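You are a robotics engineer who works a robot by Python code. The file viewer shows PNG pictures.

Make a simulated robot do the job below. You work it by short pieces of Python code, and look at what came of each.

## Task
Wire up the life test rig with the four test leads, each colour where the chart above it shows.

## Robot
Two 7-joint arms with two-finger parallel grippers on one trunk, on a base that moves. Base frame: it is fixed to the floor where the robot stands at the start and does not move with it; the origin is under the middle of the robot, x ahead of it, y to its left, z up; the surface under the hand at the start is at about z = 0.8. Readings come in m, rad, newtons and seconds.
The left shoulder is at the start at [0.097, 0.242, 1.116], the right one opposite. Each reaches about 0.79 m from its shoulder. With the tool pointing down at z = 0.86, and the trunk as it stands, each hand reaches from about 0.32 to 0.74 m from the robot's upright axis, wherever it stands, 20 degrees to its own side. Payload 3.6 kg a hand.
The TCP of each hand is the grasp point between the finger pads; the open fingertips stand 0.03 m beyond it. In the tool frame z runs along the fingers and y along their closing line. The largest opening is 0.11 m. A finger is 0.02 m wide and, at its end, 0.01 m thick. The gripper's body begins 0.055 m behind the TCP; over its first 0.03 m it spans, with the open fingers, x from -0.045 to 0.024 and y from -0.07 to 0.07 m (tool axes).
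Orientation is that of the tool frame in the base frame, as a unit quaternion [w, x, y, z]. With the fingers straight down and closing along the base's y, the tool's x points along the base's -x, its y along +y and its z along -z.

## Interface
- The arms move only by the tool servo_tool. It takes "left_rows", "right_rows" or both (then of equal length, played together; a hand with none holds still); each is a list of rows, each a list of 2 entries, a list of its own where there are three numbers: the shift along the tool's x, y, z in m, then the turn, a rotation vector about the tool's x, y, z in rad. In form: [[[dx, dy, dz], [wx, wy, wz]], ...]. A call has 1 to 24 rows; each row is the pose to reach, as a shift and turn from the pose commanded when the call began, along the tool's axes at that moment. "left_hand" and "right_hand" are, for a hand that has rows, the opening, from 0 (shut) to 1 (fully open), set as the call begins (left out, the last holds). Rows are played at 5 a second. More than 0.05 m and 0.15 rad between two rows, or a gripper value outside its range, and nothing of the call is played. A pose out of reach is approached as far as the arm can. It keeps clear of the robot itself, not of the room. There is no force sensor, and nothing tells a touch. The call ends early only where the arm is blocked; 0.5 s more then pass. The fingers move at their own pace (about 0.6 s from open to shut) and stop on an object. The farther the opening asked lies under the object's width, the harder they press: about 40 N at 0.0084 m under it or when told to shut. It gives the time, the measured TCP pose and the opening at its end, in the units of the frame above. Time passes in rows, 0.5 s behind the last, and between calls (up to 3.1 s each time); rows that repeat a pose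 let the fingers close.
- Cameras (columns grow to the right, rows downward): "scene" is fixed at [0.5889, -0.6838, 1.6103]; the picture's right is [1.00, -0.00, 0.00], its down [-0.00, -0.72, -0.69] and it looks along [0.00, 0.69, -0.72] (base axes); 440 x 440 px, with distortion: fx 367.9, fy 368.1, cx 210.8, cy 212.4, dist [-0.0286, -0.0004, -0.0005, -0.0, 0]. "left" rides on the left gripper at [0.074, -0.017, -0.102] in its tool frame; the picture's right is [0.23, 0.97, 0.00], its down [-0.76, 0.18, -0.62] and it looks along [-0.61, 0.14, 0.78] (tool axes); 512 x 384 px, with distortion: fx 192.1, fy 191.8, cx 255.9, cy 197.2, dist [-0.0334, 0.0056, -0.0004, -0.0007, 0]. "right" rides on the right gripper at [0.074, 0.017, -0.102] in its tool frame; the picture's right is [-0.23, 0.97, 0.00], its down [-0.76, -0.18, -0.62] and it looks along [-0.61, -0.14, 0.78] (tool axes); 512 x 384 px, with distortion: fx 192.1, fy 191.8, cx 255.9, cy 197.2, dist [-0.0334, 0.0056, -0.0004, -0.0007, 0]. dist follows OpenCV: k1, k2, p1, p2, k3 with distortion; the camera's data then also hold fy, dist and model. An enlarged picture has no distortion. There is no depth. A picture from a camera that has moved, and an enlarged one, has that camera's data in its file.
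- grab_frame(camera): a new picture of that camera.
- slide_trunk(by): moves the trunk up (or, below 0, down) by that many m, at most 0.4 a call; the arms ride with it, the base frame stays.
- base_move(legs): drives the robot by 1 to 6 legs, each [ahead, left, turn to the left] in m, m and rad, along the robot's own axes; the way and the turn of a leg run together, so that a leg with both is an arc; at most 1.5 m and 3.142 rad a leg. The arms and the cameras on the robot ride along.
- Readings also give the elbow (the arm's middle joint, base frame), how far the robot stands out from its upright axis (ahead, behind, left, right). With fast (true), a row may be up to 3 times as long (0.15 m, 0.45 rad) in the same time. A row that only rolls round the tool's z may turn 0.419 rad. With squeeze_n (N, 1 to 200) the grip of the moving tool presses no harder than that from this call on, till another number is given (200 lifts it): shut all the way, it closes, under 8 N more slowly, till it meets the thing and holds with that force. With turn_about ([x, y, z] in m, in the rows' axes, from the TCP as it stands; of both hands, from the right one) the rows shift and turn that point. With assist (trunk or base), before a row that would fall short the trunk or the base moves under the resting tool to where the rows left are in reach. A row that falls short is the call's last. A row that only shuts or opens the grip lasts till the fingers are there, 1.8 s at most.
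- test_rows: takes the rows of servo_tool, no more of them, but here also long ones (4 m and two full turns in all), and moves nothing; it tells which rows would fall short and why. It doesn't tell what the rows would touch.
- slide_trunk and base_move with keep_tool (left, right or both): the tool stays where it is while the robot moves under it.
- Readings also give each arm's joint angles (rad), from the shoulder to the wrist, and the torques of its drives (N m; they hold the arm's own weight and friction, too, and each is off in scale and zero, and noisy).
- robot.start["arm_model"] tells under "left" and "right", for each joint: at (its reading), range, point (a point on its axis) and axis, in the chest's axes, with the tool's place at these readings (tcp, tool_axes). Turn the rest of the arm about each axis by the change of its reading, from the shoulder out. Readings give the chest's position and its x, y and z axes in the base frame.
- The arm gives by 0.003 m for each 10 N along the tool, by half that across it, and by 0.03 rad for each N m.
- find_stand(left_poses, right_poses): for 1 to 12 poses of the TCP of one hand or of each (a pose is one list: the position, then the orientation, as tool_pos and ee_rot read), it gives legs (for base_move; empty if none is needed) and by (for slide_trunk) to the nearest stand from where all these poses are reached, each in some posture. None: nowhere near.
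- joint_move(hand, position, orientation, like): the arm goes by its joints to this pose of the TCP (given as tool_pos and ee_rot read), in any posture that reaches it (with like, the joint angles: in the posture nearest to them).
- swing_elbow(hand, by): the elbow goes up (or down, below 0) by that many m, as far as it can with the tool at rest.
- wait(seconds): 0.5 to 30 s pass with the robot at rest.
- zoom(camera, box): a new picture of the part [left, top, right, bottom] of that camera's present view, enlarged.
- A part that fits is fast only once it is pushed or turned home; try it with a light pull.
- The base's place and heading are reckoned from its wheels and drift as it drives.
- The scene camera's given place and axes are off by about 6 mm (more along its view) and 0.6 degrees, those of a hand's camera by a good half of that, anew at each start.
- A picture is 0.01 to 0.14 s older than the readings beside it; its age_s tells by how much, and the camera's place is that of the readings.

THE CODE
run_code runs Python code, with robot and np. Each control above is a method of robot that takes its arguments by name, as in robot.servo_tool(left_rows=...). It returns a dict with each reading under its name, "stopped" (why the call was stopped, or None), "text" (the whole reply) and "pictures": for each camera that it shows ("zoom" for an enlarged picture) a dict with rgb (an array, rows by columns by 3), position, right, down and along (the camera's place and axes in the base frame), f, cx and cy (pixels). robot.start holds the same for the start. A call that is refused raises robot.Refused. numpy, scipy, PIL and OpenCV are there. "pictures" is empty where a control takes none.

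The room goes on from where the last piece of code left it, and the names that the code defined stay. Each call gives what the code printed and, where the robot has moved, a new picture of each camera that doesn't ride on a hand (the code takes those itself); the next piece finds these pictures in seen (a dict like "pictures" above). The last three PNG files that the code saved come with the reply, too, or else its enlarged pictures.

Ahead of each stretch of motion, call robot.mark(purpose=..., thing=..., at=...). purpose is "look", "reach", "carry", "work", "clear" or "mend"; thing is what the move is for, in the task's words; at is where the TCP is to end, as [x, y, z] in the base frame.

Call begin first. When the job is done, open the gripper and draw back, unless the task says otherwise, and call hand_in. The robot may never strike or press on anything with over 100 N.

Request:
begin()

```text
The code runs in /workdir/runs/start0.
t: 0.0
left_tool_pos: [0.4714, 0.1755, 1.1296]
left_ee_rot: [0.0, 0.0, 1.0, 0.0]
left_width: 0.1097
left_joint angles: [2.398, 0.668, -1.719, 1.74, 2.82, -2.136, 1.813]
left_joint torques: [14.02, -2.26, 5.46, -2.11, 0.04, 0.35, -0.19]
left_elbow: [0.3145, 0.412, 1.2626]
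right_tool_pos: [0.3946, -0.1139, 1.1895]
right_ee_rot: [-0.001, 0.001, 1.0, 0.001]
right_width: 0.11
right_joint angles: [2.559, 0.546, -1.63, 1.803, -1.604, 2.173, -2.599]
right_joint torques: [15.27, 0.06, 6.79, -3.6, 0.09, -0.02, 0.06]
right_elbow: [0.3021, -0.3785, 1.3095]
trunk travel left (down, up): [-0.233, 0.53]
robot x, y, heading: [0.0007, -0.0001, -0.001]
stands out: [0.527, 0.27, 0.48, 0.44]
chest position: [0.0788, 0.0004, 1.1191]
chest axes: [[0.9767, 0.0, -0.2147], [0.0, 1.0, 0.0], [0.2147, 0.0, 0.9767]]
at 0 s; pictures: scene
```

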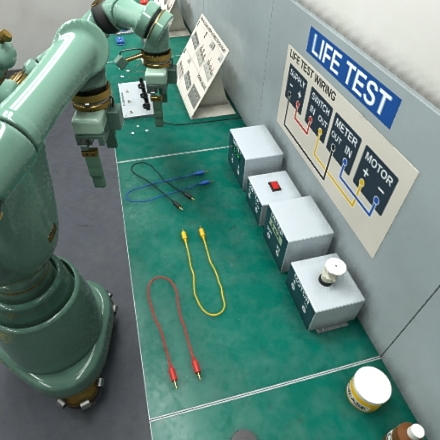

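```python
from PIL import Image
import cv2
print(robot.start.keys())
print(robot.start['arm_model'])
def save(p,name,scale=1):
    im=Image.fromarray(p['rgb'].astype(np.uint8))
    if scale!=1: im=im.resize((int(im.width*scale),int(im.height*scale)),Image.LANCZOS)
    im.save(name)
r=robot.zoom(camera='scene',box=[270,30,420,260]); z=r['pictures']['zoom']; save(z,'chart.png'); print({k:v for k,v in z.items() if k!='rgb'}, z['rgb'].shape)
L=robot.grab_frame(camera='left')['pictures']['left']; save(L,'L.png',2)
R=robot.grab_frame(camera='right')['pictures']['right']; save(R,'R.png',2)
print({k:v for k,v in L.items() if k!='rgb'})
```

```text
dict_keys(['stopped', 'text', 't', 'left_tool_pos', 'left_ee_rot', 'left_width', 'left_joint angles', 'left_joint torques', 'left_elbow', 'right_tool_pos', 'right_ee_rot', 'right_width', 'right_joint angles', 'right_joint torques', 'right_elbow', 'trunk travel left (down, up)', 'robot x, y, heading', 'stands out', 'chest position', 'chest axes', 'pictures', 'arm_model'])
{'left': {'at': [2.39896, 0.66811, -1.71967, 1.74027, 2.81975, -2.13558, 1.8141], 'range': [[-1.15192, 2.96706], [-0.40143, 2.56563], [-2.56563, 2.56563], [0.03491, 2.51327], [-2.86234, 2.86234], [-2.86234, 2.86234], [-3.00197, 3.00197]], 'point': [[0.0193, 0.1736, 0.0002], [0.0193, 0.2417, 0.0002], [0.0689, 0.2997, 0.0543], [0.2001, 0.4123, 0.1909], [0.2572, 0.3462, 0.2322], [0.3407, 0.1759, 0.2809], [0.3526, 0.1759, 0.2272]], 'axis': [[0.0, -1.0, 0.0], [-0.737, 0.0, 0.6759], [-0.5305, -0.6195, -0.5786], [0.6667, 0.1165, -0.7361], [-0.4265, 0.8696, -0.2487], [-0.9284, 0.2078, 0.3079], [-0.2148, 0.0001, 0.9767]], 'slides': [False, False, False, False, False, False, False], 'tcp': [0.3815, 0.1759, 0.0953], 'tool_axes': [[-0.9767, -0.001, -0.2148], [-0.001, 1.0, -0.0003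], [0.2148, -0.0001, -0.9767]]}, 'right': {'at': [2.55813, 0.54664, -1.62926, 1.80327, -1.60483, 2.17241, -2.59862], 'range': [[-1.15192, 2.96706], [-0.40143, 2.56563], [-2.56563, 2.56563], [0.03491, 2.51327], [-2.86234, 2.86234], [-2.86234, 2.86234], [-3.00197, 3.00197]], 'point': [[0.0193, -0.1737, 0.0002], [0.0193, -0.2417, 0.0002], [0.0633, -0.2904, 0.0669], [0.1757, -0.3791, 0.2344], [0.2113, -0.3006, 0.2781], [0.2539, -0.1146, 0.3224], [0.2656, -0.1146, 0.2687]], 'axis': [[0.0, -1.0, 0.0], [0.8349, 0.0, -0.5504], [0.4702, -0.5199, 0.7132], [-0.8167, 0.05, 0.5748], [0.2171, 0.9496, 0.226], [-0.33, 0.7412, -0.5845], [0.2144, 0.0, -0.9768]], 'slides': [False, False, False, False, False, False, False], 'tcp': [0.2946, -0.1146, 0.1368], 'tool_axes': [[-0.9768, -0.0002, -0.2144], [-0.0002, 1.0, -0.0001], [0.2144, 0.0, -0.9768]]}}
{'position': array([ 0.5889, -0.6838,  1.6103]), 'right': array([ 1.    , -0.0028,  0.    ]), 'down': array([-0.002 , -0.7193, -0.6947]), 'along': array([ 0.002 ,  0.6947, -0.7193]), 'f': 693.6, 'cx': -5.6, 'cy': 349.2, 'age_s': 0.048} (440, 440, 3)
{'position': array([0.398 , 0.1596, 1.2321]), 'right': array([-2.289e-01,  9.734e-01, -6.000e-04]), 'down': array([0.7615, 0.1794, 0.6228]), 'along': array([ 0.6064,  0.1421, -0.7824]), 'f': 192.1, 'cx': 255.9, 'cy': 197.2, 'fy': 191.8, 'dist': array([-0.0334,  0.0056, -0.0004, -0.0007,  0.    ]), 'model': 'radial', 'age_s': 0.02}
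at 0 s; pictures: chart.png, L.png, R.png
```

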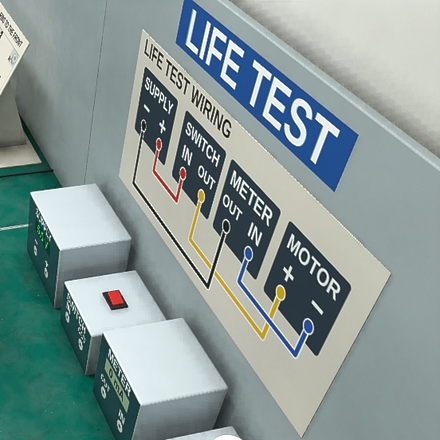

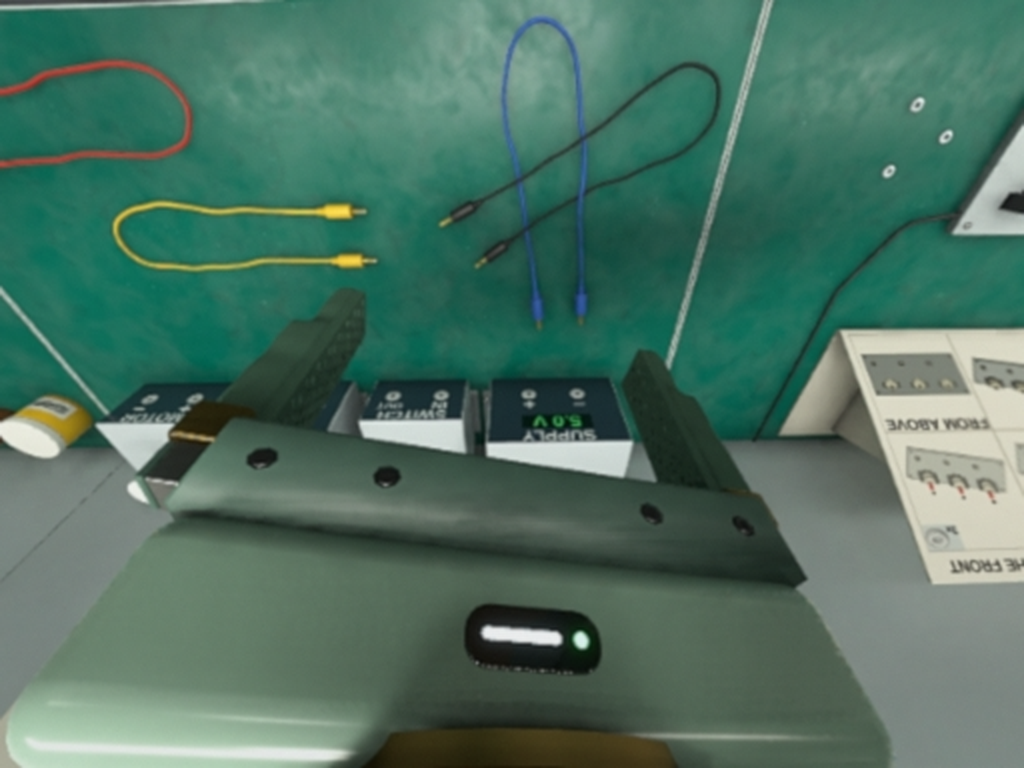

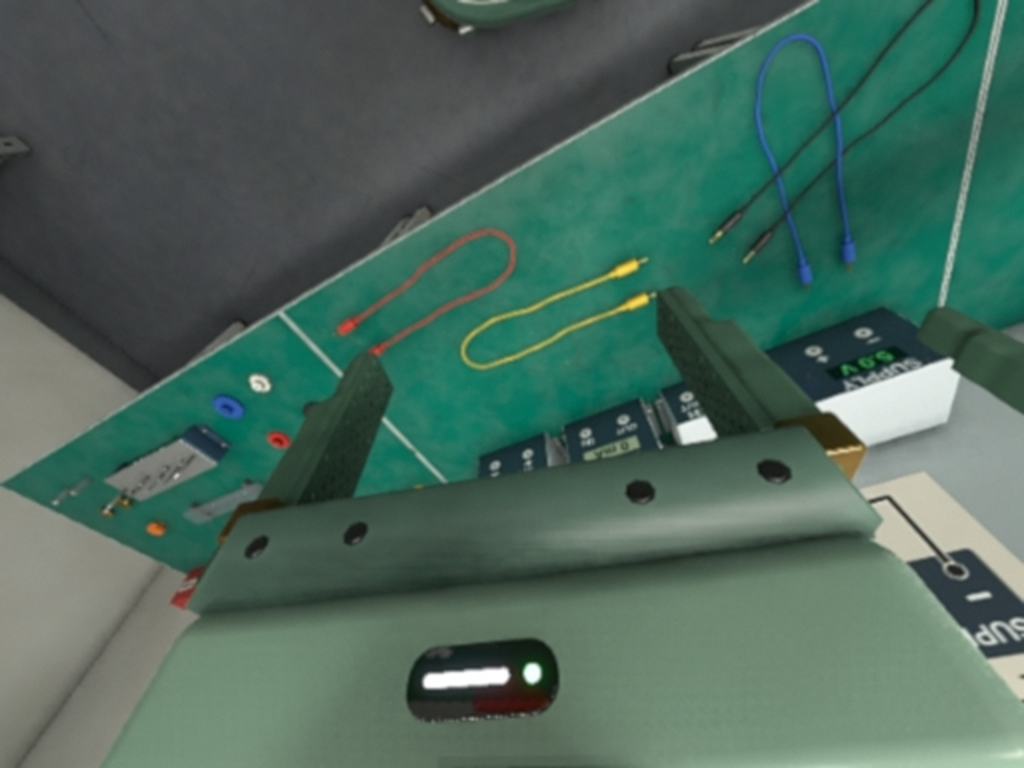

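```python
def zm(cam,box,name,scale=2):
    z=robot.zoom(camera=cam,box=box)['pictures']['zoom']; save(z,name,scale); return z
z1=zm('scene',[275,80,395,240],'z1.png')
z2=zm('scene',[220,130,320,250],'z2.png')
z3=zm('scene',[250,210,370,340],'z3.png')
```

```text
at 0 s; pictures: z1.png, z2.png, z3.png
```

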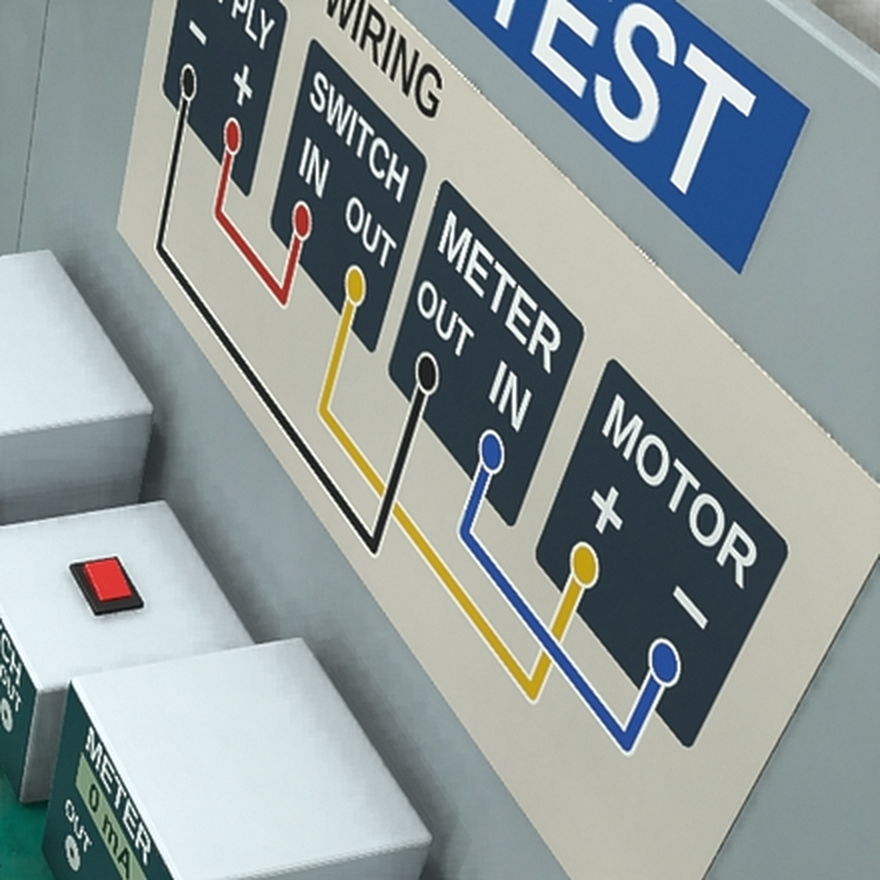

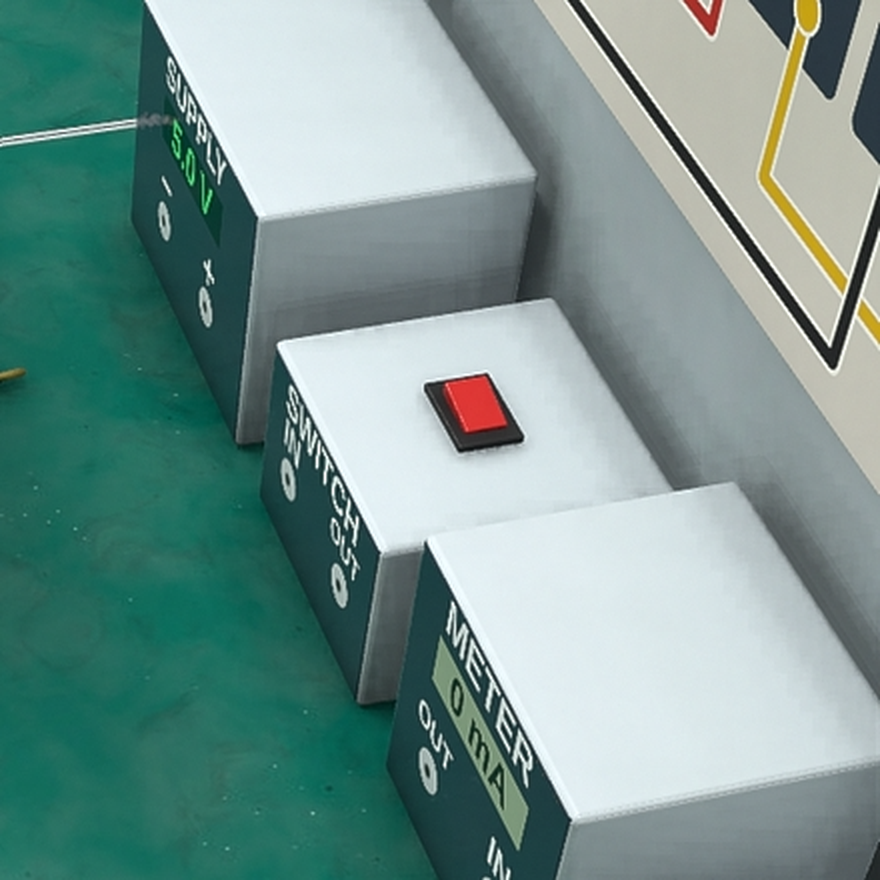

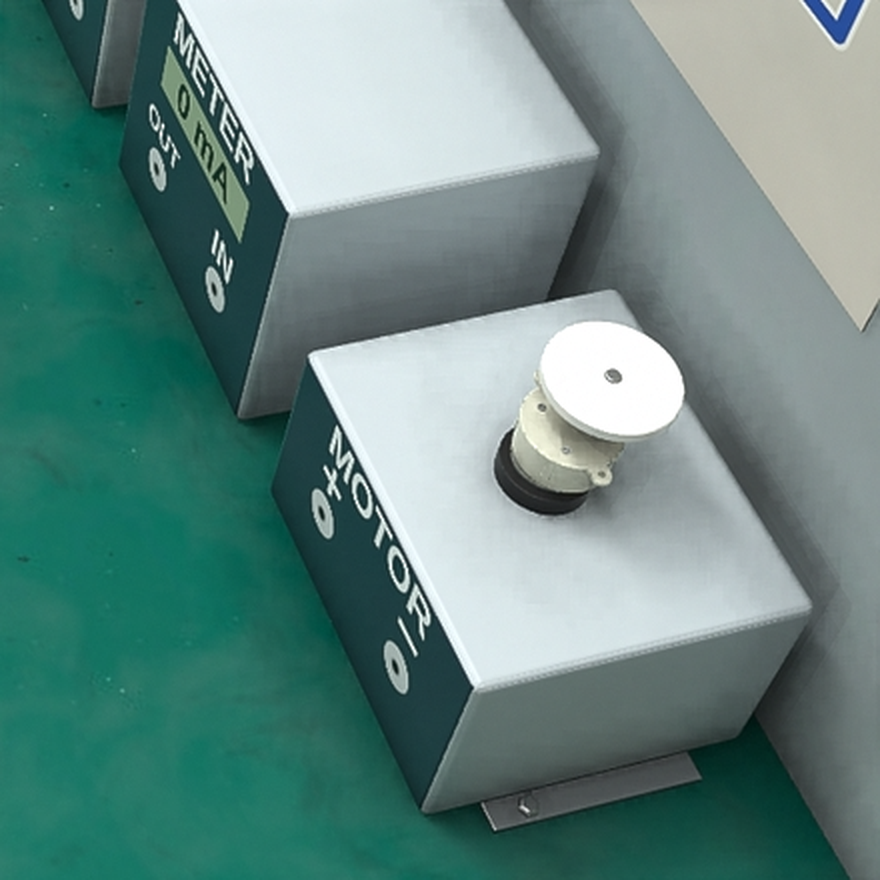

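```python
za=zm('left',[170,150,330,250],'z1.png')
zb=zm('left',[140,80,310,180],'z2.png')
zc=zm('right',[230,140,470,250],'z3.png')
for z in (za,zb,zc): print({k:v for k,v in z.items() if k!='rgb'}, z['rgb'].shape)
```

```text
{'position': array([0.398 , 0.1596, 1.2321]), 'right': array([-2.289e-01,  9.734e-01, -6.000e-04]), 'down': array([0.7615, 0.1794, 0.6228]), 'along': array([ 0.6064,  0.1421, -0.7824]), 'f': 609.7, 'cx': 274.8, 'cy': 182.8, 'age_s': 0.02} (384, 512, 3)
{'position': array([0.398 , 0.1596, 1.2321]), 'right': array([-2.289e-01,  9.734e-01, -6.000e-04]), 'down': array([0.7615, 0.1794, 0.6228]), 'along': array([ 0.6064,  0.1421, -0.7824]), 'f': 567.8, 'cx': 349.5, 'cy': 394.5, 'age_s': 0.02} (384, 512, 3)
{'position': array([ 0.3217, -0.0974,  1.2907]), 'right': array([ 0.2257,  0.9742, -0.0018]), 'down': array([ 0.7626, -0.1756,  0.6226]), 'along': array([ 0.6062, -0.1418, -0.7825]), 'f': 395.4, 'cx': 53.3, 'cy': 196.4, 'age_s': 0.015} (384, 512, 3)
at 0 s; pictures: z1.png, z2.png, z3.png
```

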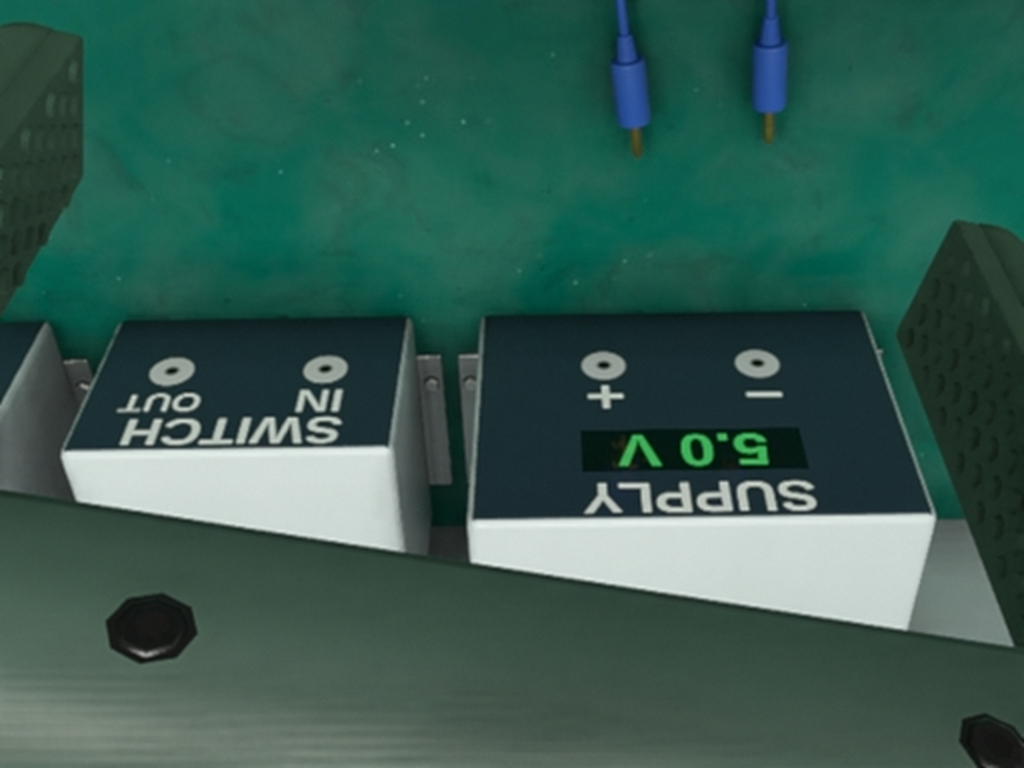

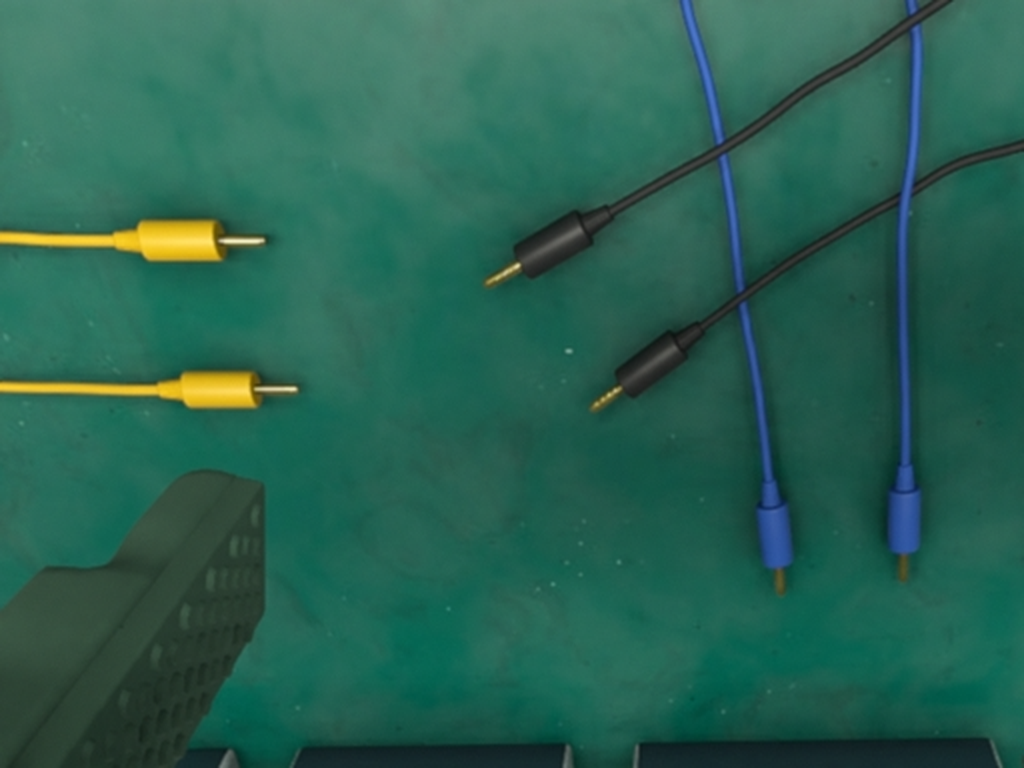

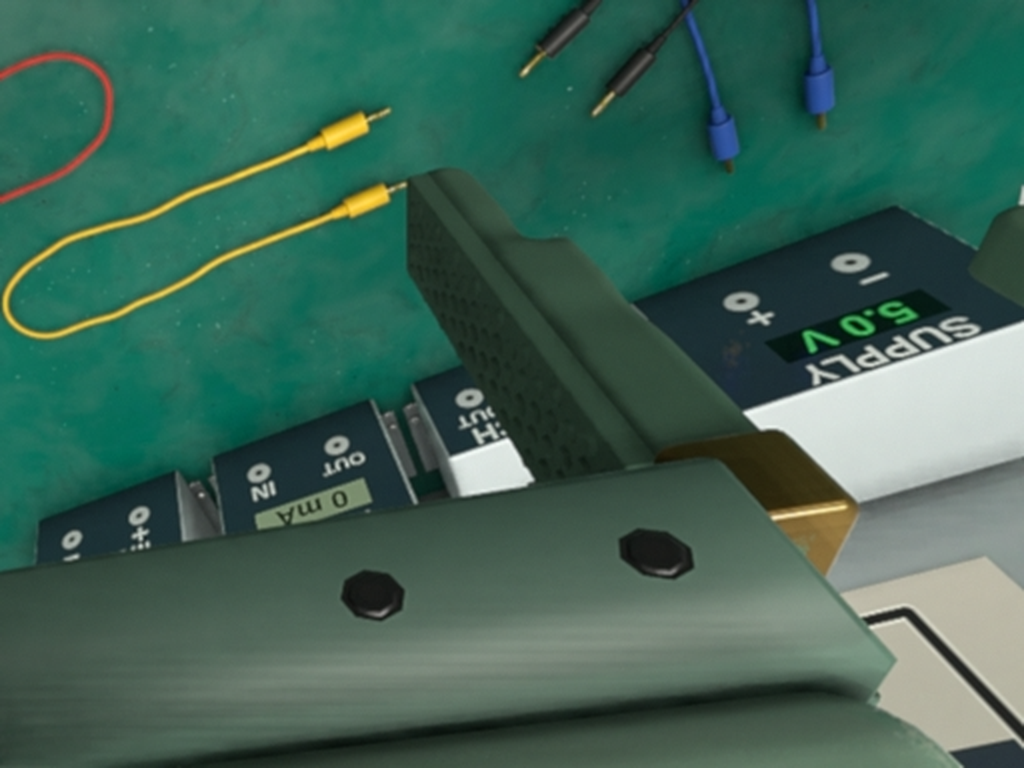

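```python
from scipy.spatial.transform import Rotation as Rot
np.set_printoptions(precision=4,suppress=True,linewidth=150)
def ray(p,u,v,s=1):
    # u,v in pixel coords of picture displayed at scale s
    if s!=1: u=(u+0.5)/s-0.5; v=(v+0.5)/s-0.5
    fx=p['f']; fy=p.get('fy',fx)
    if 'dist' in p:
        K=np.array([[fx,0,p['cx']],[0,fy,p['cy']],[0,0,1]])
        x,y=cv2.undistortPoints(np.array([[[u,v]]],float),K,np.array(p['dist']))[0,0]
    else: x=(u-p['cx'])/fx; y=(v-p['cy'])/fy
    d=np.array(p['along'])+x*np.array(p['right'])+y*np.array(p['down'])
    return np.array(p['position']),d/np.linalg.norm(d)
def proj(p,X,s=1):
    d=np.array(X)-p['position']; z=d@p['along']; x=d@p['right']/z; y=d@p['down']/z
    if 'dist' in p:
        k1,k2,p1,p2,k3=p['dist']; r2=x*x+y*y; k=1+k1*r2+k2*r2*r2
        x,y=x*k+2*p1*x*y+p2*(r2+2*x*x), y*k+p1*(r2+2*y*y)+2*p2*x*y
    u=p['cx']+p['f']*x; v=p['cy']+p.get('fy',p['f'])*y
    return np.array([(u+0.5)*s-0.5,(v+0.5)*s-0.5])
def tri(*rays):
    A=np.zeros((3,3));b=np.zeros(3)
    for o,d in rays:
        M=np.eye(3)-np.outer(d,d);A+=M;b+=M@o
    X=np.linalg.solve(A,b)
    return X,np.array([np.linalg.norm(np.cross(X-o,d)) for o,d in rays])
def onz(r,z):
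    o,d=r; return o+d*(z-o[2])/d[2]
print('sup-',tri(ray(za,757,363,2),ray(zc,850,263,2),ray(z2,164,220,2)), tri(ray(za,757,363,2),ray(zc,850,263,2)))
print('sup+',tri(ray(za,603,365,2),ray(zc,741,302,2),ray(z2,205,307,2)),tri(ray(za,603,365,2),ray(zc,741,302,2)))
print('swin',tri(ray(za,325,368,2),ray(z2,288,480,2)))
print('swout',tri(ray(za,172,371,2),ray(zc,469,399,2),ray(z2,339,586,2)))
print('mout',tri(ray(zc,337,445,2),ray(z3,157,170,2)))
print('min',tri(ray(zc,259,473,2),ray(z3,215,289,2)))
print('mot+',tri(ray(zc,139,516,2),ray(z3,322,514,2)))
print('mot-',tri(ray(zc,72,540,2),ray(z3,396,667,2)))
print('ytip',tri(ray(zb,265,241,2),ray(zc,390,111,2)))
print('ktip1',tri(ray(zb,486,285,2),ray(zc,521,75,2)))
print('ktip2',tri(ray(zb,591,410,2),ray(zc,593,114,2)))
print('btip1',tri(ray(zb,780,594,2),ray(zc,730,171,2)))
print('btip2',tri(ray(zb,903,581,2),ray(zc,823,128,2)))
zd=zm('left',[245,50,315,125],'z1.png')
ze=zm('scene',[120,150,220,230],'z2.png')
zf=zm('scene',[120,220,240,400],'z3.png')
```

```text
sup- (array([0.6687, 0.3054, 0.8468]), array([0.0068, 0.0009, 0.0062])) (array([0.679 , 0.3136, 0.8378]), array([0.0028, 0.0028]))
sup+ (array([0.6851, 0.2463, 0.845 ]), array([0.0069, 0.0007, 0.0071])) (array([0.6945, 0.2521, 0.8383]), array([0.0025, 0.0025]))
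swin (array([0.7144, 0.138 , 0.8413]), array([0.0073, 0.0073]))
swout (array([0.7314, 0.0768, 0.8414]), array([0.0069, 0.0021, 0.0086]))
mout (array([ 0.7526, -0.0226,  0.8411]), array([0.0055, 0.0055]))
min (array([ 0.7689, -0.0837,  0.8408]), array([0.0058, 0.0058]))
mot+ (array([ 0.7957, -0.1858,  0.8403]), array([0.0066, 0.0066]))
mot- (array([ 0.812 , -0.2474,  0.8399]), array([0.0069, 0.0069]))
ytip (array([0.526 , 0.0338, 0.8004]), array([0.002, 0.002]))
ktip1 (array([0.5226, 0.1109, 0.7995]), array([0.0025, 0.0025]))
ktip2 (array([0.557 , 0.1554, 0.8017]), array([0.0033, 0.0033]))
btip1 (array([0.6158, 0.2468, 0.8025]), array([0.0035, 0.0035]))
btip2 (array([0.5978, 0.2953, 0.8033]), array([0.0034, 0.0034]))
at 0 s; pictures: z1.png, z2.png, z3.png
```

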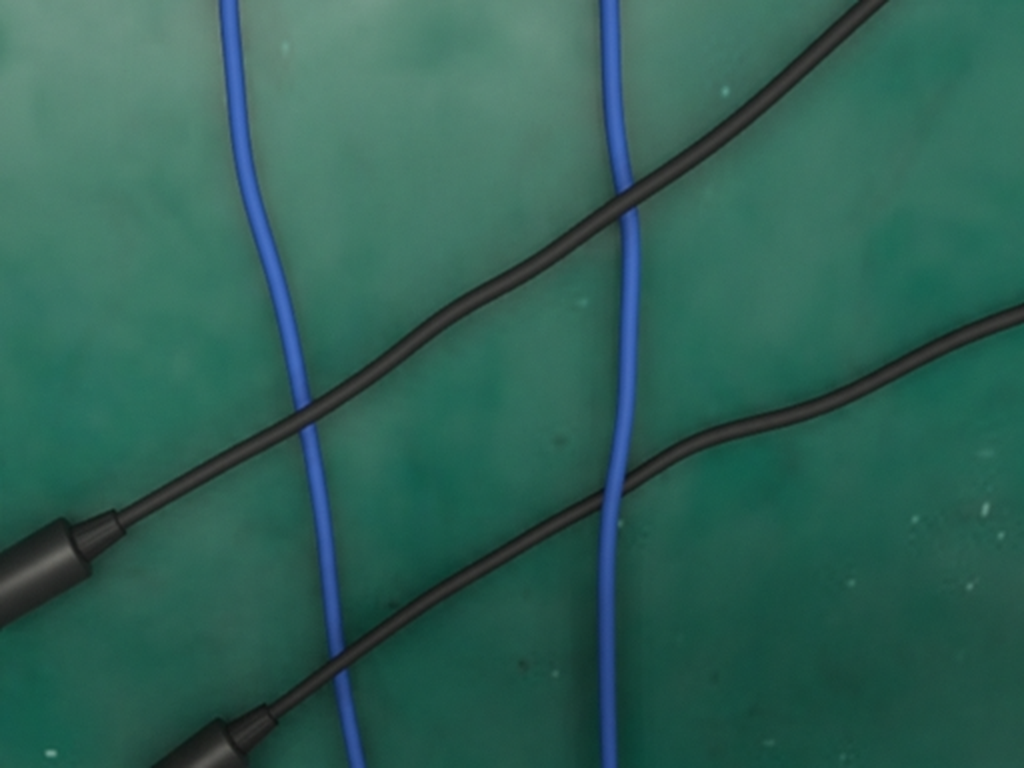

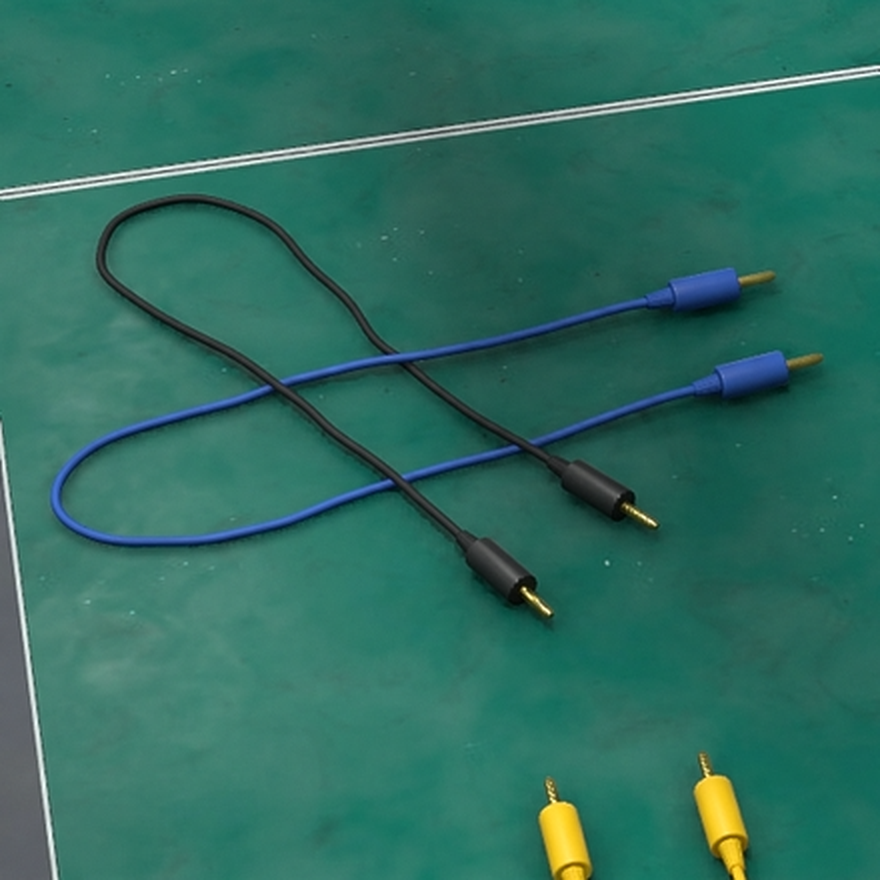

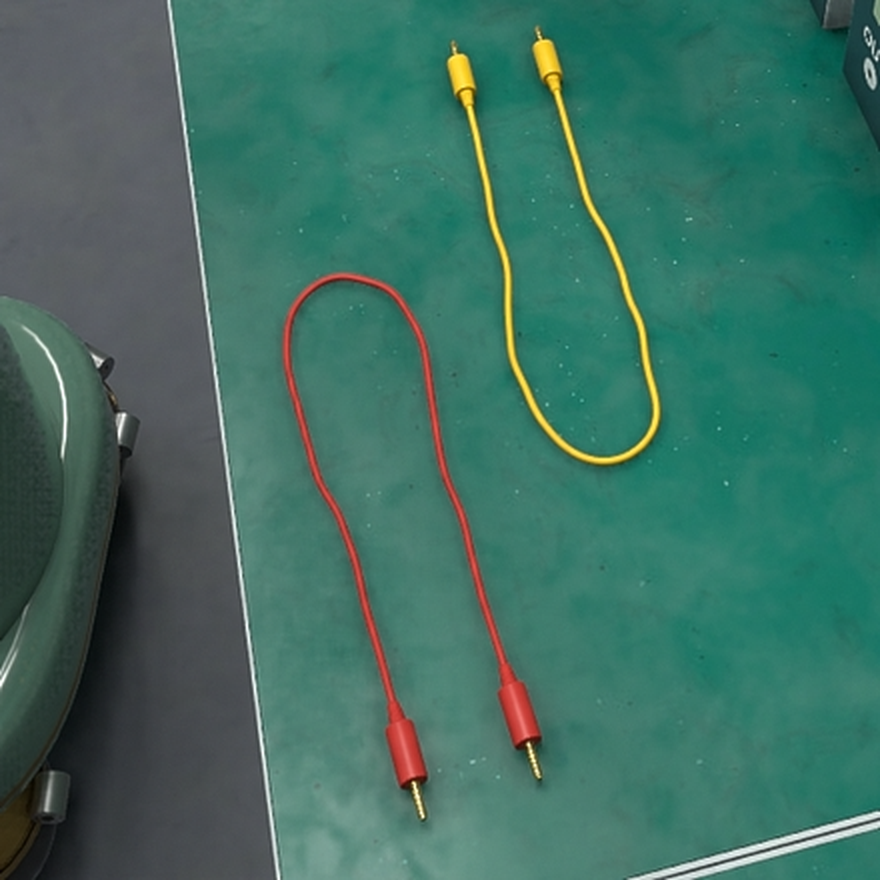

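```python
from scipy.optimize import least_squares
from scipy import ndimage as ndi
S0={'sup-':[0.672,0.308,0.843],'sup+':[0.688,0.248,0.843],'swin':[0.7144,0.138,0.8413],'swout':[0.7314,0.0768,0.8414],'mout':[0.7526,-0.0226,0.8411],'min':[0.7689,-0.0837,0.8408],'mot+':[0.7957,-0.1858,0.8403],'mot-':[0.812,-0.2474,0.8399]}
def frame(cam):
    r=robot.grab_frame(camera=cam); return r['pictures'][cam]
def view(cam,X,w=None,base=None):
    p=base if base is not None else frame(cam)
    u,v=proj(p,X)
    H,W=p['rgb'].shape[:2]
    if w is None: w=W/6
    h=w*H/W
    l=min(max(u-w/2,0),W-w); t=min(max(v-h/2,0),H-h)
    z=robot.zoom(camera=cam,box=[int(round(l)),int(round(t)),int(round(l+w)),int(round(t+h))])['pictures']['zoom']
    z['cam']=cam
    return z
def sheet(ims,name,cols=4):
    h=max(i.shape[0] for i in ims); w=max(i.shape[1] for i in ims)
    rows=(len(ims)+cols-1)//cols
    out=np.zeros((rows*h,cols*w,3),np.uint8)
    for k,i in enumerate(ims): out[(k//cols)*h:(k//cols)*h+i.shape[0],(k%cols)*w:(k%cols)*w+i.shape[1]]=i
    Image.fromarray(out).save(name)
def find_ring(z,uv,rad=45,thr=None):
    g=z['rgb'].astype(float).min(axis=2)
    u,v=uv; H,W=g.shape
    x0,x1,y0,y1=int(max(u-rad*2,0)),int(min(u+rad*2,W)),int(max(v-rad*2,0)),int(min(v+rad*2,H))
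    sub=g[y0:y1,x0:x1]
    if thr is None: thr=95
    lab,n=ndi.label(sub>thr)
    best=None
    for i in range(1,n+1):
        m=lab==i; mf=ndi.binary_fill_holes(m)
        a=mf.sum()
        if a<30: continue
        ys,xs=np.nonzero(mf); C=np.cov(xs,ys); ae=4*np.pi*np.sqrt(max(np.linalg.det(C),1e-9))
        if a/ae<0.95 or m.sum()/a<0.8: continue
        c=np.array([xs.mean()+x0,ys.mean()+y0]); d=np.linalg.norm(c-uv)
        if d<rad and (best is None or d<best[0]): best=(d,c,2*np.sqrt(np.linalg.eigvalsh(C)),a-m.sum())
    return best
base={c:frame(c) for c in ('scene','left','right')}
print(robot.grab_frame(camera='left')['text'])
ims=[];ringobs=[]
for c in base:
    for k,X in S0.items():
        z=view(c,X,base=base[c]); uv=proj(z,X); b=find_ring(z,uv)
        im=z['rgb'].copy()
        if b is not None:
            cv2.circle(im,tuple(np.round(b[1]).astype(int)),1,(255,0,0),-1); ringobs.append((c,k,z,b[1]))
            print(c,k,b[1],b[2],b[3],z['f'])
        u,v=np.round(uv).astype(int); im=cv2.copyMakeBorder(im,100,100,100,100,cv2.BORDER_CONSTANT)
        ims.append(im[max(v+20,0):v+180,max(u+20,0):u+180])
sheet(ims,'z1.png',8)
```

```text
taken
scene sup- [207.3803 225.9906] [ 4.2798 15.9406] 17 2181.0
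scene sup+ [204.9958 227.4454] [ 4.537  16.8108] 17 2211.6
scene swin [210.0638 230.5496] [ 5.085  17.7079] 24 2183.5
scene swout [206.8405 230.773 ] [ 5.6374 18.4637] 24 2186.1
scene mout [213.2611 229.1995] [ 6.4779 20.0075] 33 2209.0
scene min [210.4189 228.9035] [ 6.9151 21.0305] 35 2206.5
scene mot+ [209.5456 230.    ] [ 7.8879 23.0581] 48 2196.2
scene mot- [218.873  207.8968] [ 1.9876 21.1843] 0 2188.6
left sup- [257.3325 208.7648] [12.4849 20.7277] 67 1135.7
left sup+ [260.1741 204.6182] [12.8969 20.583 ] 69 1147.1
left swin [263.3643 208.1663] [12.5473 20.7798] 67 1144.1
left swout [263.4465 204.0398] [11.9869 21.3738] 71 1139.4
left mot+ [276.5605 210.6082] [ 9.5899 24.4245] 63 1090.9
left mot- [274.9327 212.3352] [ 8.9081 24.9779] 66 1067.2
right sup- [252.4319 190.4118] [12.15   26.1697] 79 1071.3
right sup+ [253.4089 189.9744] [12.4452 24.0393] 69 1087.7
right swout [254.7966 194.5879] [12.6952 19.1347] 57 1115.5
right mout [259.6184 202.4064] [12.3427 17.6632] 53 1137.9
right min [261.7403 200.6274] [11.819  16.7265] 51 1141.0
right mot+ [262.5284 196.5468] [10.9712 15.8362] 43 1144.1
right mot- [264.2169 200.9699] [10.2152 15.5431] 37 1136.8
at 0 s; pictures: z1.png
```

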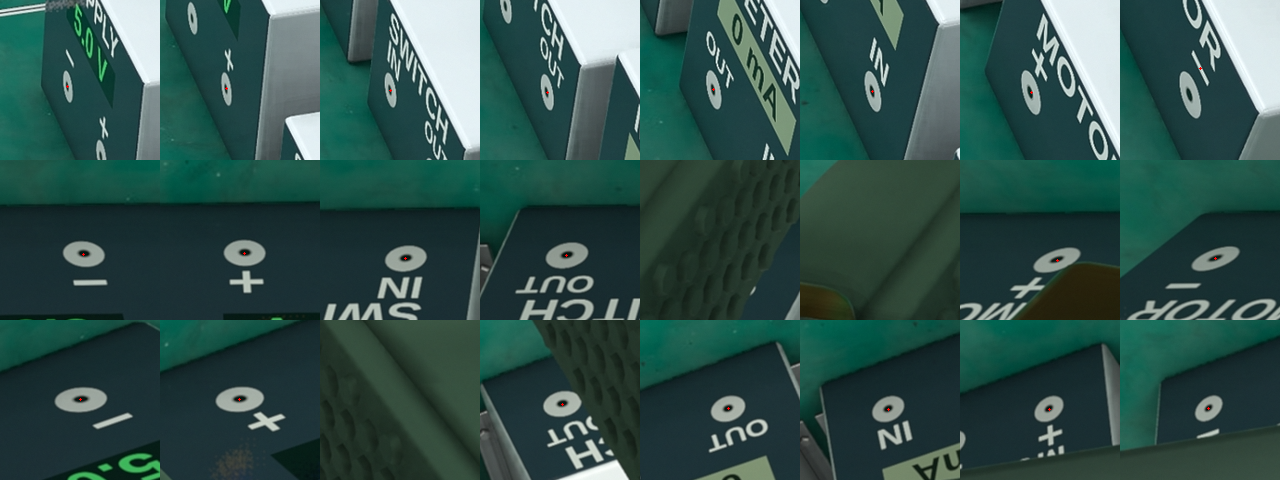

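```python
def find_ring(z,uv,rad=45,thr=95):
    g=z['rgb'].astype(float).min(axis=2)
    u,v=uv; H,W=g.shape
    lab,n=ndi.label(g>thr)
    best=None
    for i,sl in enumerate(ndi.find_objects(lab)):
        m=lab[sl]==i+1; mf=ndi.binary_fill_holes(m)
        a=mf.sum()
        if a<30 or a-m.sum()<5: continue
        ys,xs=np.nonzero(mf); C=np.cov(xs,ys); ae=4*np.pi*np.sqrt(max(np.linalg.det(C),1e-9))
        if a/ae<0.96 or m.sum()/a<0.8: continue
        c=np.array([xs.mean()+sl[1].start,ys.mean()+sl[0].start]); d=np.linalg.norm(c-uv)
        if d<rad and (best is None or d<best[0]): best=(d,c,2*np.sqrt(np.linalg.eigvalsh(C)),a-m.sum())
    return best
ringobs=[(c,k,z,find_ring(z,proj(z,S0[k]))[1]) for c,k,z,_ in ringobs if not (c=='left' and k=='mot+')]
def projN(p,X):
    d=X-p['position']; z=d@p['along']; x=d@p['right']/z; y=d@p['down']/z
    if 'dist' in p:
        k1,k2,p1,p2,k3=p['dist']; r2=x*x+y*y; k=1+k1*r2+k2*r2*r2
        x,y=x*k+2*p1*x*y+p2*(r2+2*x*x), y*k+p1*(r2+2*y*y)+2*p2*x*y
    return p['cx']+p['f']*x, p['cy']+p.get('fy',p['f'])*y, z
def tiles(cam,box,w):
    p=frame(cam); H,W=p['rgb'].shape[:2]; h=w*H//W; out=[]
    for t in np.arange(box[1],box[3],h*0.85):
        for l in np.arange(box[0],box[2],w*0.85):
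            l2=int(min(l,W-w)); t2=int(min(t,H-h))
            z=robot.zoom(camera=cam,box=[l2,t2,l2+w,t2+h])['pictures']['zoom']; z['cam']=cam; out.append(z)
    return out
def ortho(zs,x0,x1,y0,y1,zz,res=0.0005):
    # rows: x from x1 down to x0 ; cols: y from y1 to y0
    xs=np.arange(x1,x0,-res); ys=np.arange(y1,y0,-res)
    X=np.stack(np.broadcast_arrays(xs[:,None],ys[None,:],zz),-1)
    out=np.zeros(X.shape,np.uint8); sc=np.zeros(X.shape[:2])
    for z in zs:
        u,v,d=projN(z,X); H,W=z['rgb'].shape[:2]
        s=np.minimum(np.minimum(u,W-1-u),np.minimum(v,H-1-v))*(d>0)
        im=cv2.remap(z['rgb'],u.astype(np.float32),v.astype(np.float32),cv2.INTER_LINEAR)
        m=s>sc; out[m]=im[m]; sc[m]=s[m]
    return out
T={'scene':tiles('scene',[115,140,330,420],100),'left':tiles('left',[0,0,480,200],128),'right':tiles('right',[130,0,500,230],128)}
O={c:ortho(T[c],0.28,0.8,-0.5,0.5,0.8) for c in T}
for c in O: Image.fromarray(O[c]).resize((1400,728),Image.LANCZOS).save(f'o_{c}.png')
```

```text
at 0 s; pictures: o_scene.png, o_left.png, o_right.png
```

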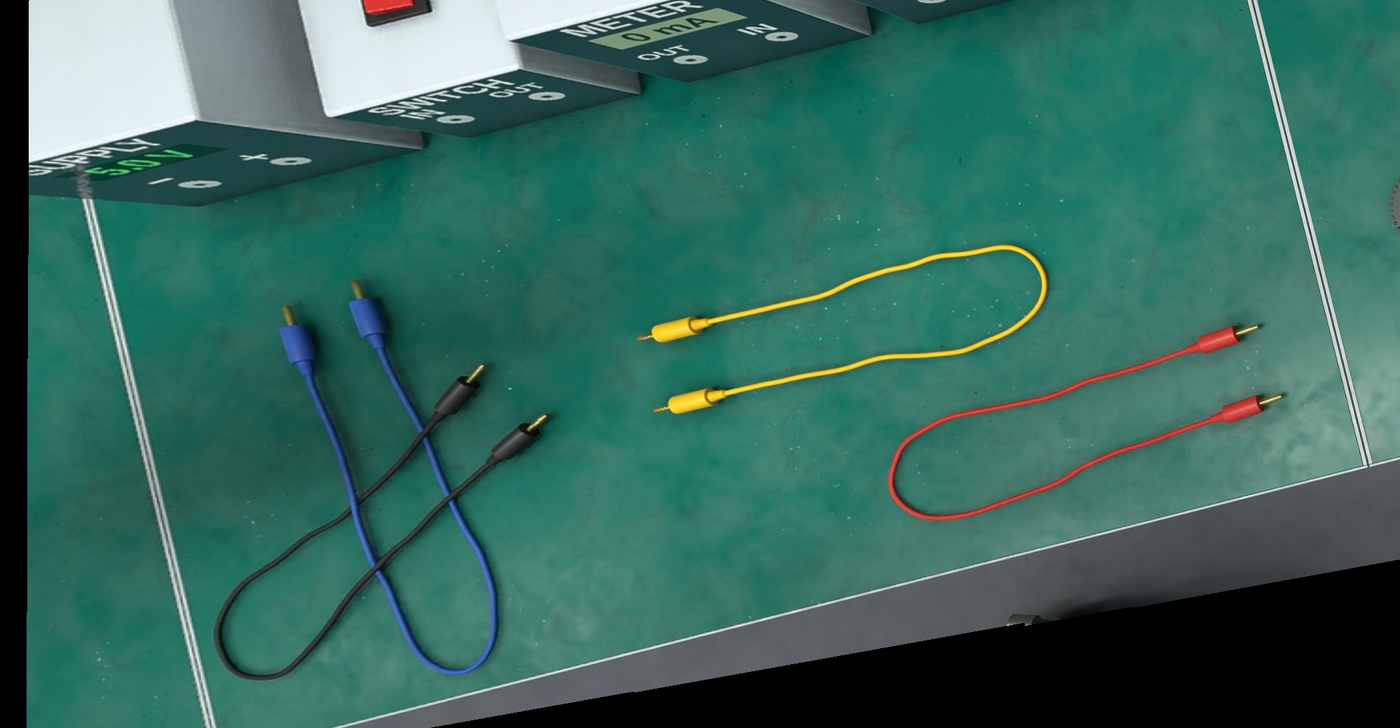

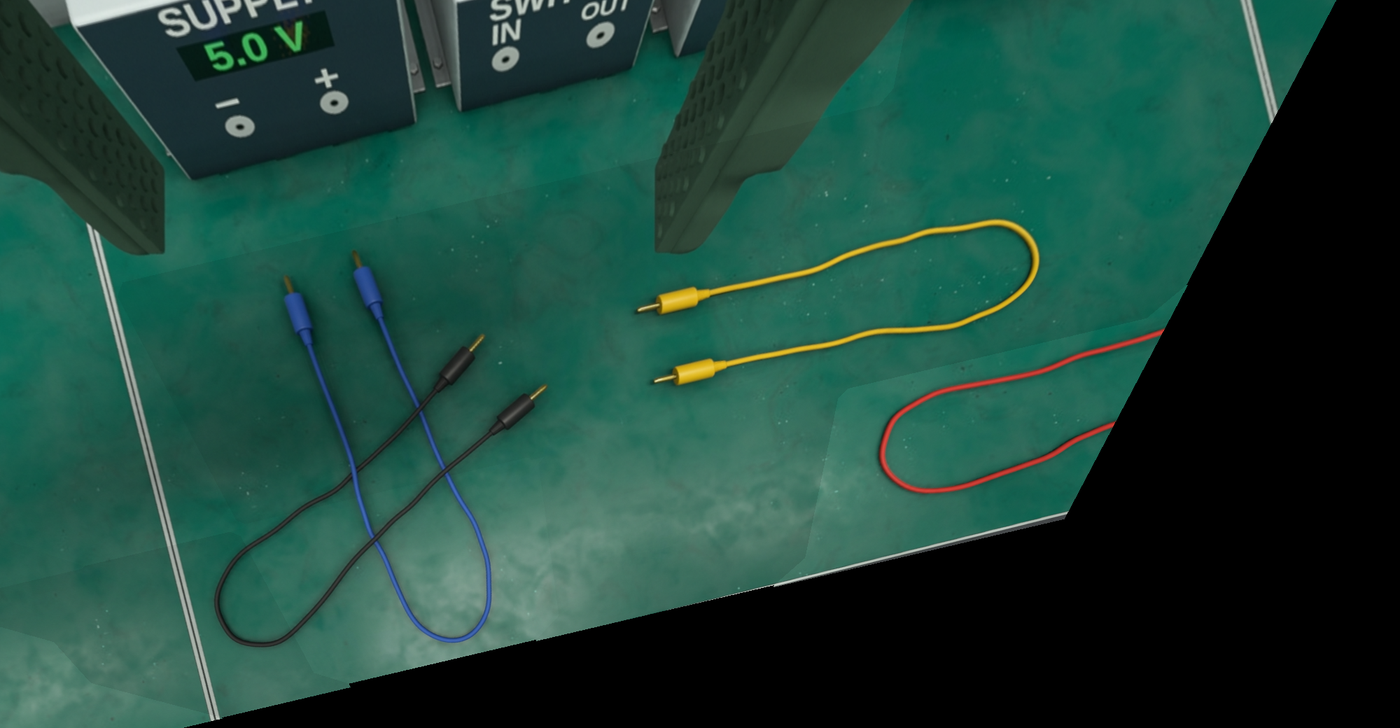

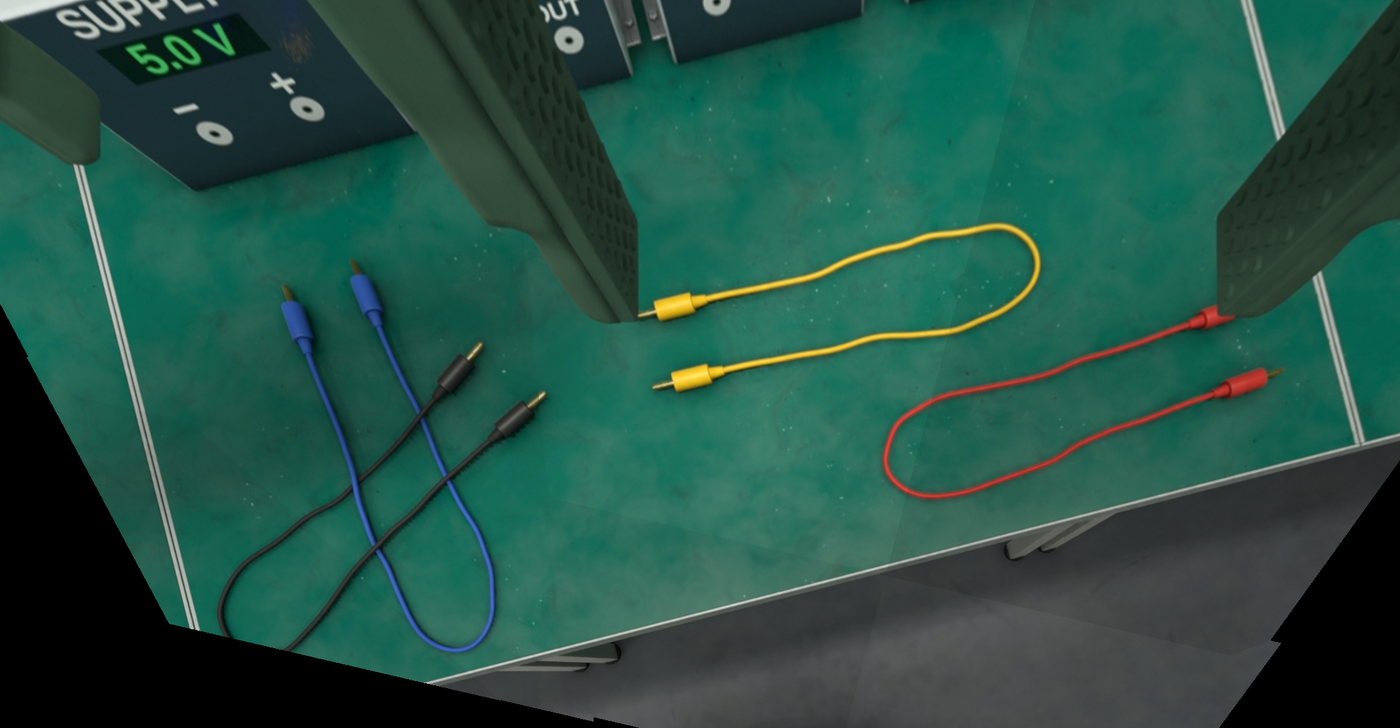

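```python
def camR(p):
    M=np.stack([p['right'],p['down'],p['along']],1); U,_,Vt=np.linalg.svd(M); return U@Vt
VIEWS={}   # id -> (cam,pos,R)
OBS=[]     # (view, pointname, x, y, sigma)
PTS={}     # name -> initial xyz
def add_view(vid,cam,p): VIEWS[vid]=(cam,np.array(p['position'],float),camR(p))
def add_px(vid,name,z,uv,sig=0.0006):
    OBS.append((vid,name,(uv[0]-z['cx'])/z['f'],(uv[1]-z['cy'])/z['f'],sig))
def add_X(vid,name,X,pos,R,sig=0.001):
    d=R.T@(np.array(X)-pos); OBS.append((vid,name,d[0]/d[2],d[1]/d[2],sig))
for c in base: add_view(c+'0',c,base[c])
for c,k,z,uv in ringobs: add_px(c+'0',k,z,uv); PTS[k]=np.array(S0[k])
def hp(im):
    f=im.astype(np.float32); 
    green=(f[...,1]>f[...,0]*1.25)&(f[...,1]>f[...,2]*1.0)&(f[...,2]>f[...,0]*1.15)&(f[...,1]>55)
    green=ndi.binary_closing(green,iterations=3); green=ndi.binary_erosion(green,iterations=8)
    g=np.log(f[...,1]+f[...,0]+10)
    h=cv2.GaussianBlur(g,(0,0),1.5)-cv2.GaussianBlur(g,(0,0),9)
    return h*green,green
def match(A,mA,B,mB,i,j,r=36,s=60,off=(0,0)):
    if i-r<0 or j-r<0 or i+r>A.shape[0] or j+r>A.shape[1]: return None
    if mA[i-r:i+r,j-r:j+r].mean()<0.9: return None
    i0,j0=max(i+off[0]-r-s,0),max(j+off[1]-r-s,0)
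    sub=B[i0:i+off[0]+r+s,j0:j+off[1]+r+s]
    if min(sub.shape)<=2*r+2: return None
    c=cv2.matchTemplate(sub,A[i-r:i+r,j-r:j+r],cv2.TM_CCOEFF_NORMED)
    a,b=np.unravel_index(c.argmax(),c.shape)
    if a in(0,c.shape[0]-1) or b in(0,c.shape[1]-1) or c[a,b]<0.6: return None
    if mB[i0+a:i0+a+2*r,j0+b:j0+b+2*r].mean()<0.85: return None
    da=0.5*(c[a-1,b]-c[a+1,b])/(c[a-1,b]-2*c[a,b]+c[a+1,b]); db=0.5*(c[a,b-1]-c[a,b+1])/(c[a,b-1]-2*c[a,b]+c[a,b+1])
    return i0+a+da+r,j0+b+db+r,c[a,b]
HP={c:hp(O[c]) for c in O}
def oX(i,j): return np.array([0.8-i*0.0005,0.5-j*0.0005,0.8])
n=0
for i in range(40,1040,64):
    for j in range(40,2000,64):
        ms={c:match(*HP['scene'],*HP[c],i,j) for c in ('left','right')}
        if all(m is None for m in ms.values()): continue
        nm=f't{i}_{j}'; PTS[nm]=oX(i,j); add_X('scene0',nm,oX(i,j),*VIEWS['scene0'][1:],sig=0.0005)
        for c,m in ms.items():
            if m is not None: add_X(c+'0',nm,oX(m[0],m[1]),*VIEWS[c+'0'][1:]); n+=1
print(n,len(PTS))
CAL={c:np.zeros(6) for c in base}; VD={}; ZT=0.8
def bundle(verbose=True):
    global ZT
    from scipy.sparse import lil_matrix
    cams=['scene','left','right']; vids=list(VIEWS); names=[k for k in PTS if any(o[1]==k for o in OBS)]
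    vi={v:i for i,v in enumerate(vids)}; ni={k:i for i,k in enumerate(names)}
    ov=np.array([vi[o[0]] for o in OBS]); op=np.array([ni[o[1]] for o in OBS]); oxy=np.array([o[2:4] for o in OBS]); osg=np.array([o[4] for o in OBS])
    vc=np.array([cams.index(VIEWS[v][0]) for v in vids]); vp=np.array([VIEWS[v][1] for v in vids]); vR=np.array([VIEWS[v][2] for v in vids])
    tab=np.array([k[0]=='t' for k in names]); sk=[ni[k] for k in S0]
    nv=len(vids)
    x0=np.concatenate([np.concatenate([CAL[c] for c in cams]),np.concatenate([VD.get(v,np.zeros(6)) for v in vids]),[ZT],np.concatenate([PTS[k] for k in names])])
    cs=np.array([[.004,.004,.007,.007,.007,.007],[.0022,.0022,.0035,.004,.004,.004],[.0022,.0022,.0035,.004,.004,.004]])
    vs=np.array([[1e-5]*6 if VIEWS[v][0]=='scene' else [.0005]*3+[.0015]*3 for v in vids])
    def f(x):
        C=x[:18].reshape(3,6); V=x[18:18+6*nv].reshape(nv,6); zt=x[18+6*nv]; P=x[19+6*nv:].reshape(-1,3)
        D=C[vc]+V; pos=vp+np.einsum('nij,nj->ni',vR,D[:,:3]); R=vR@Rot.from_rotvec(D[:,3:]).as_matrix()
        d=np.einsum('nji,nj->ni',R[ov],P[op]-pos[ov]); e=(d[:,:2]/d[:,2:]-oxy)/osg[:,None]
        e=e/(1+(e**2).sum(1,keepdims=True)/9)**0.25
        Sx=P[sk]
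        return np.concatenate([e.ravel(),(C/cs).ravel(),(V/vs).ravel(),(P[tab,2]-zt)/0.0001,[(zt-0.8)/0.02],(Sx[:,2]-Sx[:,2].mean())/0.0002])
    x=x0.copy()
    for it in range(8):
        r=f(x); J=np.empty((len(r),len(x)))
        for k in range(len(x)):
            y=x.copy(); y[k]+=1e-7; J[:,k]=(f(y)-r)/1e-7
        H=J.T@J; dx=np.linalg.solve(H+1e-6*np.eye(len(x)),-J.T@r); x+=dx
        if abs(dx).max()<2e-5: break
    sd=np.sqrt(np.diag(np.linalg.inv(H+1e-6*np.eye(len(x)))))
    for i,c in enumerate(cams): CAL[c]=x[6*i:6*i+6].copy()
    for i,v in enumerate(vids): VD[v]=x[18+6*i:24+6*i].copy()
    ZT=x[18+6*nv]
    for k in names: PTS[k]=x[19+6*nv+3*ni[k]:22+6*nv+3*ni[k]].copy()
    if verbose:
        e=f(x)[:2*len(OBS)].reshape(-1,2); print('rms',np.sqrt((e**2).mean()),'max',abs(e).max(),'ZT',ZT,sd[18+6*nv])
        for i,c in enumerate(cams): print(c,CAL[c],sd[6*i:6*i+6])
        for k in S0: print(k,PTS[k],sd[19+6*nv+3*ni[k]:22+6*nv+3*ni[k]])
    return f(x)[:2*len(OBS)].reshape(-1,2)
e=bundle()
```

```text
265 176
rms 5.048336557676793 max 15.29703958966507 ZT 0.7984777869925277 0.0036704305887084432
scene [-0.0018  0.0004  0.0032  0.0026  0.0071 -0.0035] [0.0028 0.0027 0.0052 0.0017 0.0021 0.0021]
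left [ 0.0008  0.0012  0.001  -0.0018  0.0039 -0.0006] [0.0019 0.0017 0.0023 0.0027 0.0022 0.0024]
right [-0.0013 -0.0002 -0.      0.0019  0.0031  0.0033] [0.0017 0.0017 0.0022 0.0024 0.0023 0.0023]
sup- [0.6759 0.3149 0.8384] [0.0031 0.0029 0.0035]
sup+ [0.6917 0.2534 0.8384] [0.0031 0.0026 0.0035]
swin [0.7169 0.1407 0.8384] [0.0033 0.0023 0.0035]
swout [0.7363 0.0799 0.8384] [0.0032 0.002  0.0035]
mout [ 0.7552 -0.0219  0.8384] [0.0033 0.002  0.0035]
min [ 0.7714 -0.0829  0.8384] [0.0034 0.0021 0.0035]
mot+ [ 0.7983 -0.1845  0.8384] [0.0036 0.0024 0.0035]
mot- [ 0.8166 -0.2444  0.8384] [0.0037 0.0026 0.0035]
at 0 s; pictures: none, as the robot has not moved
```

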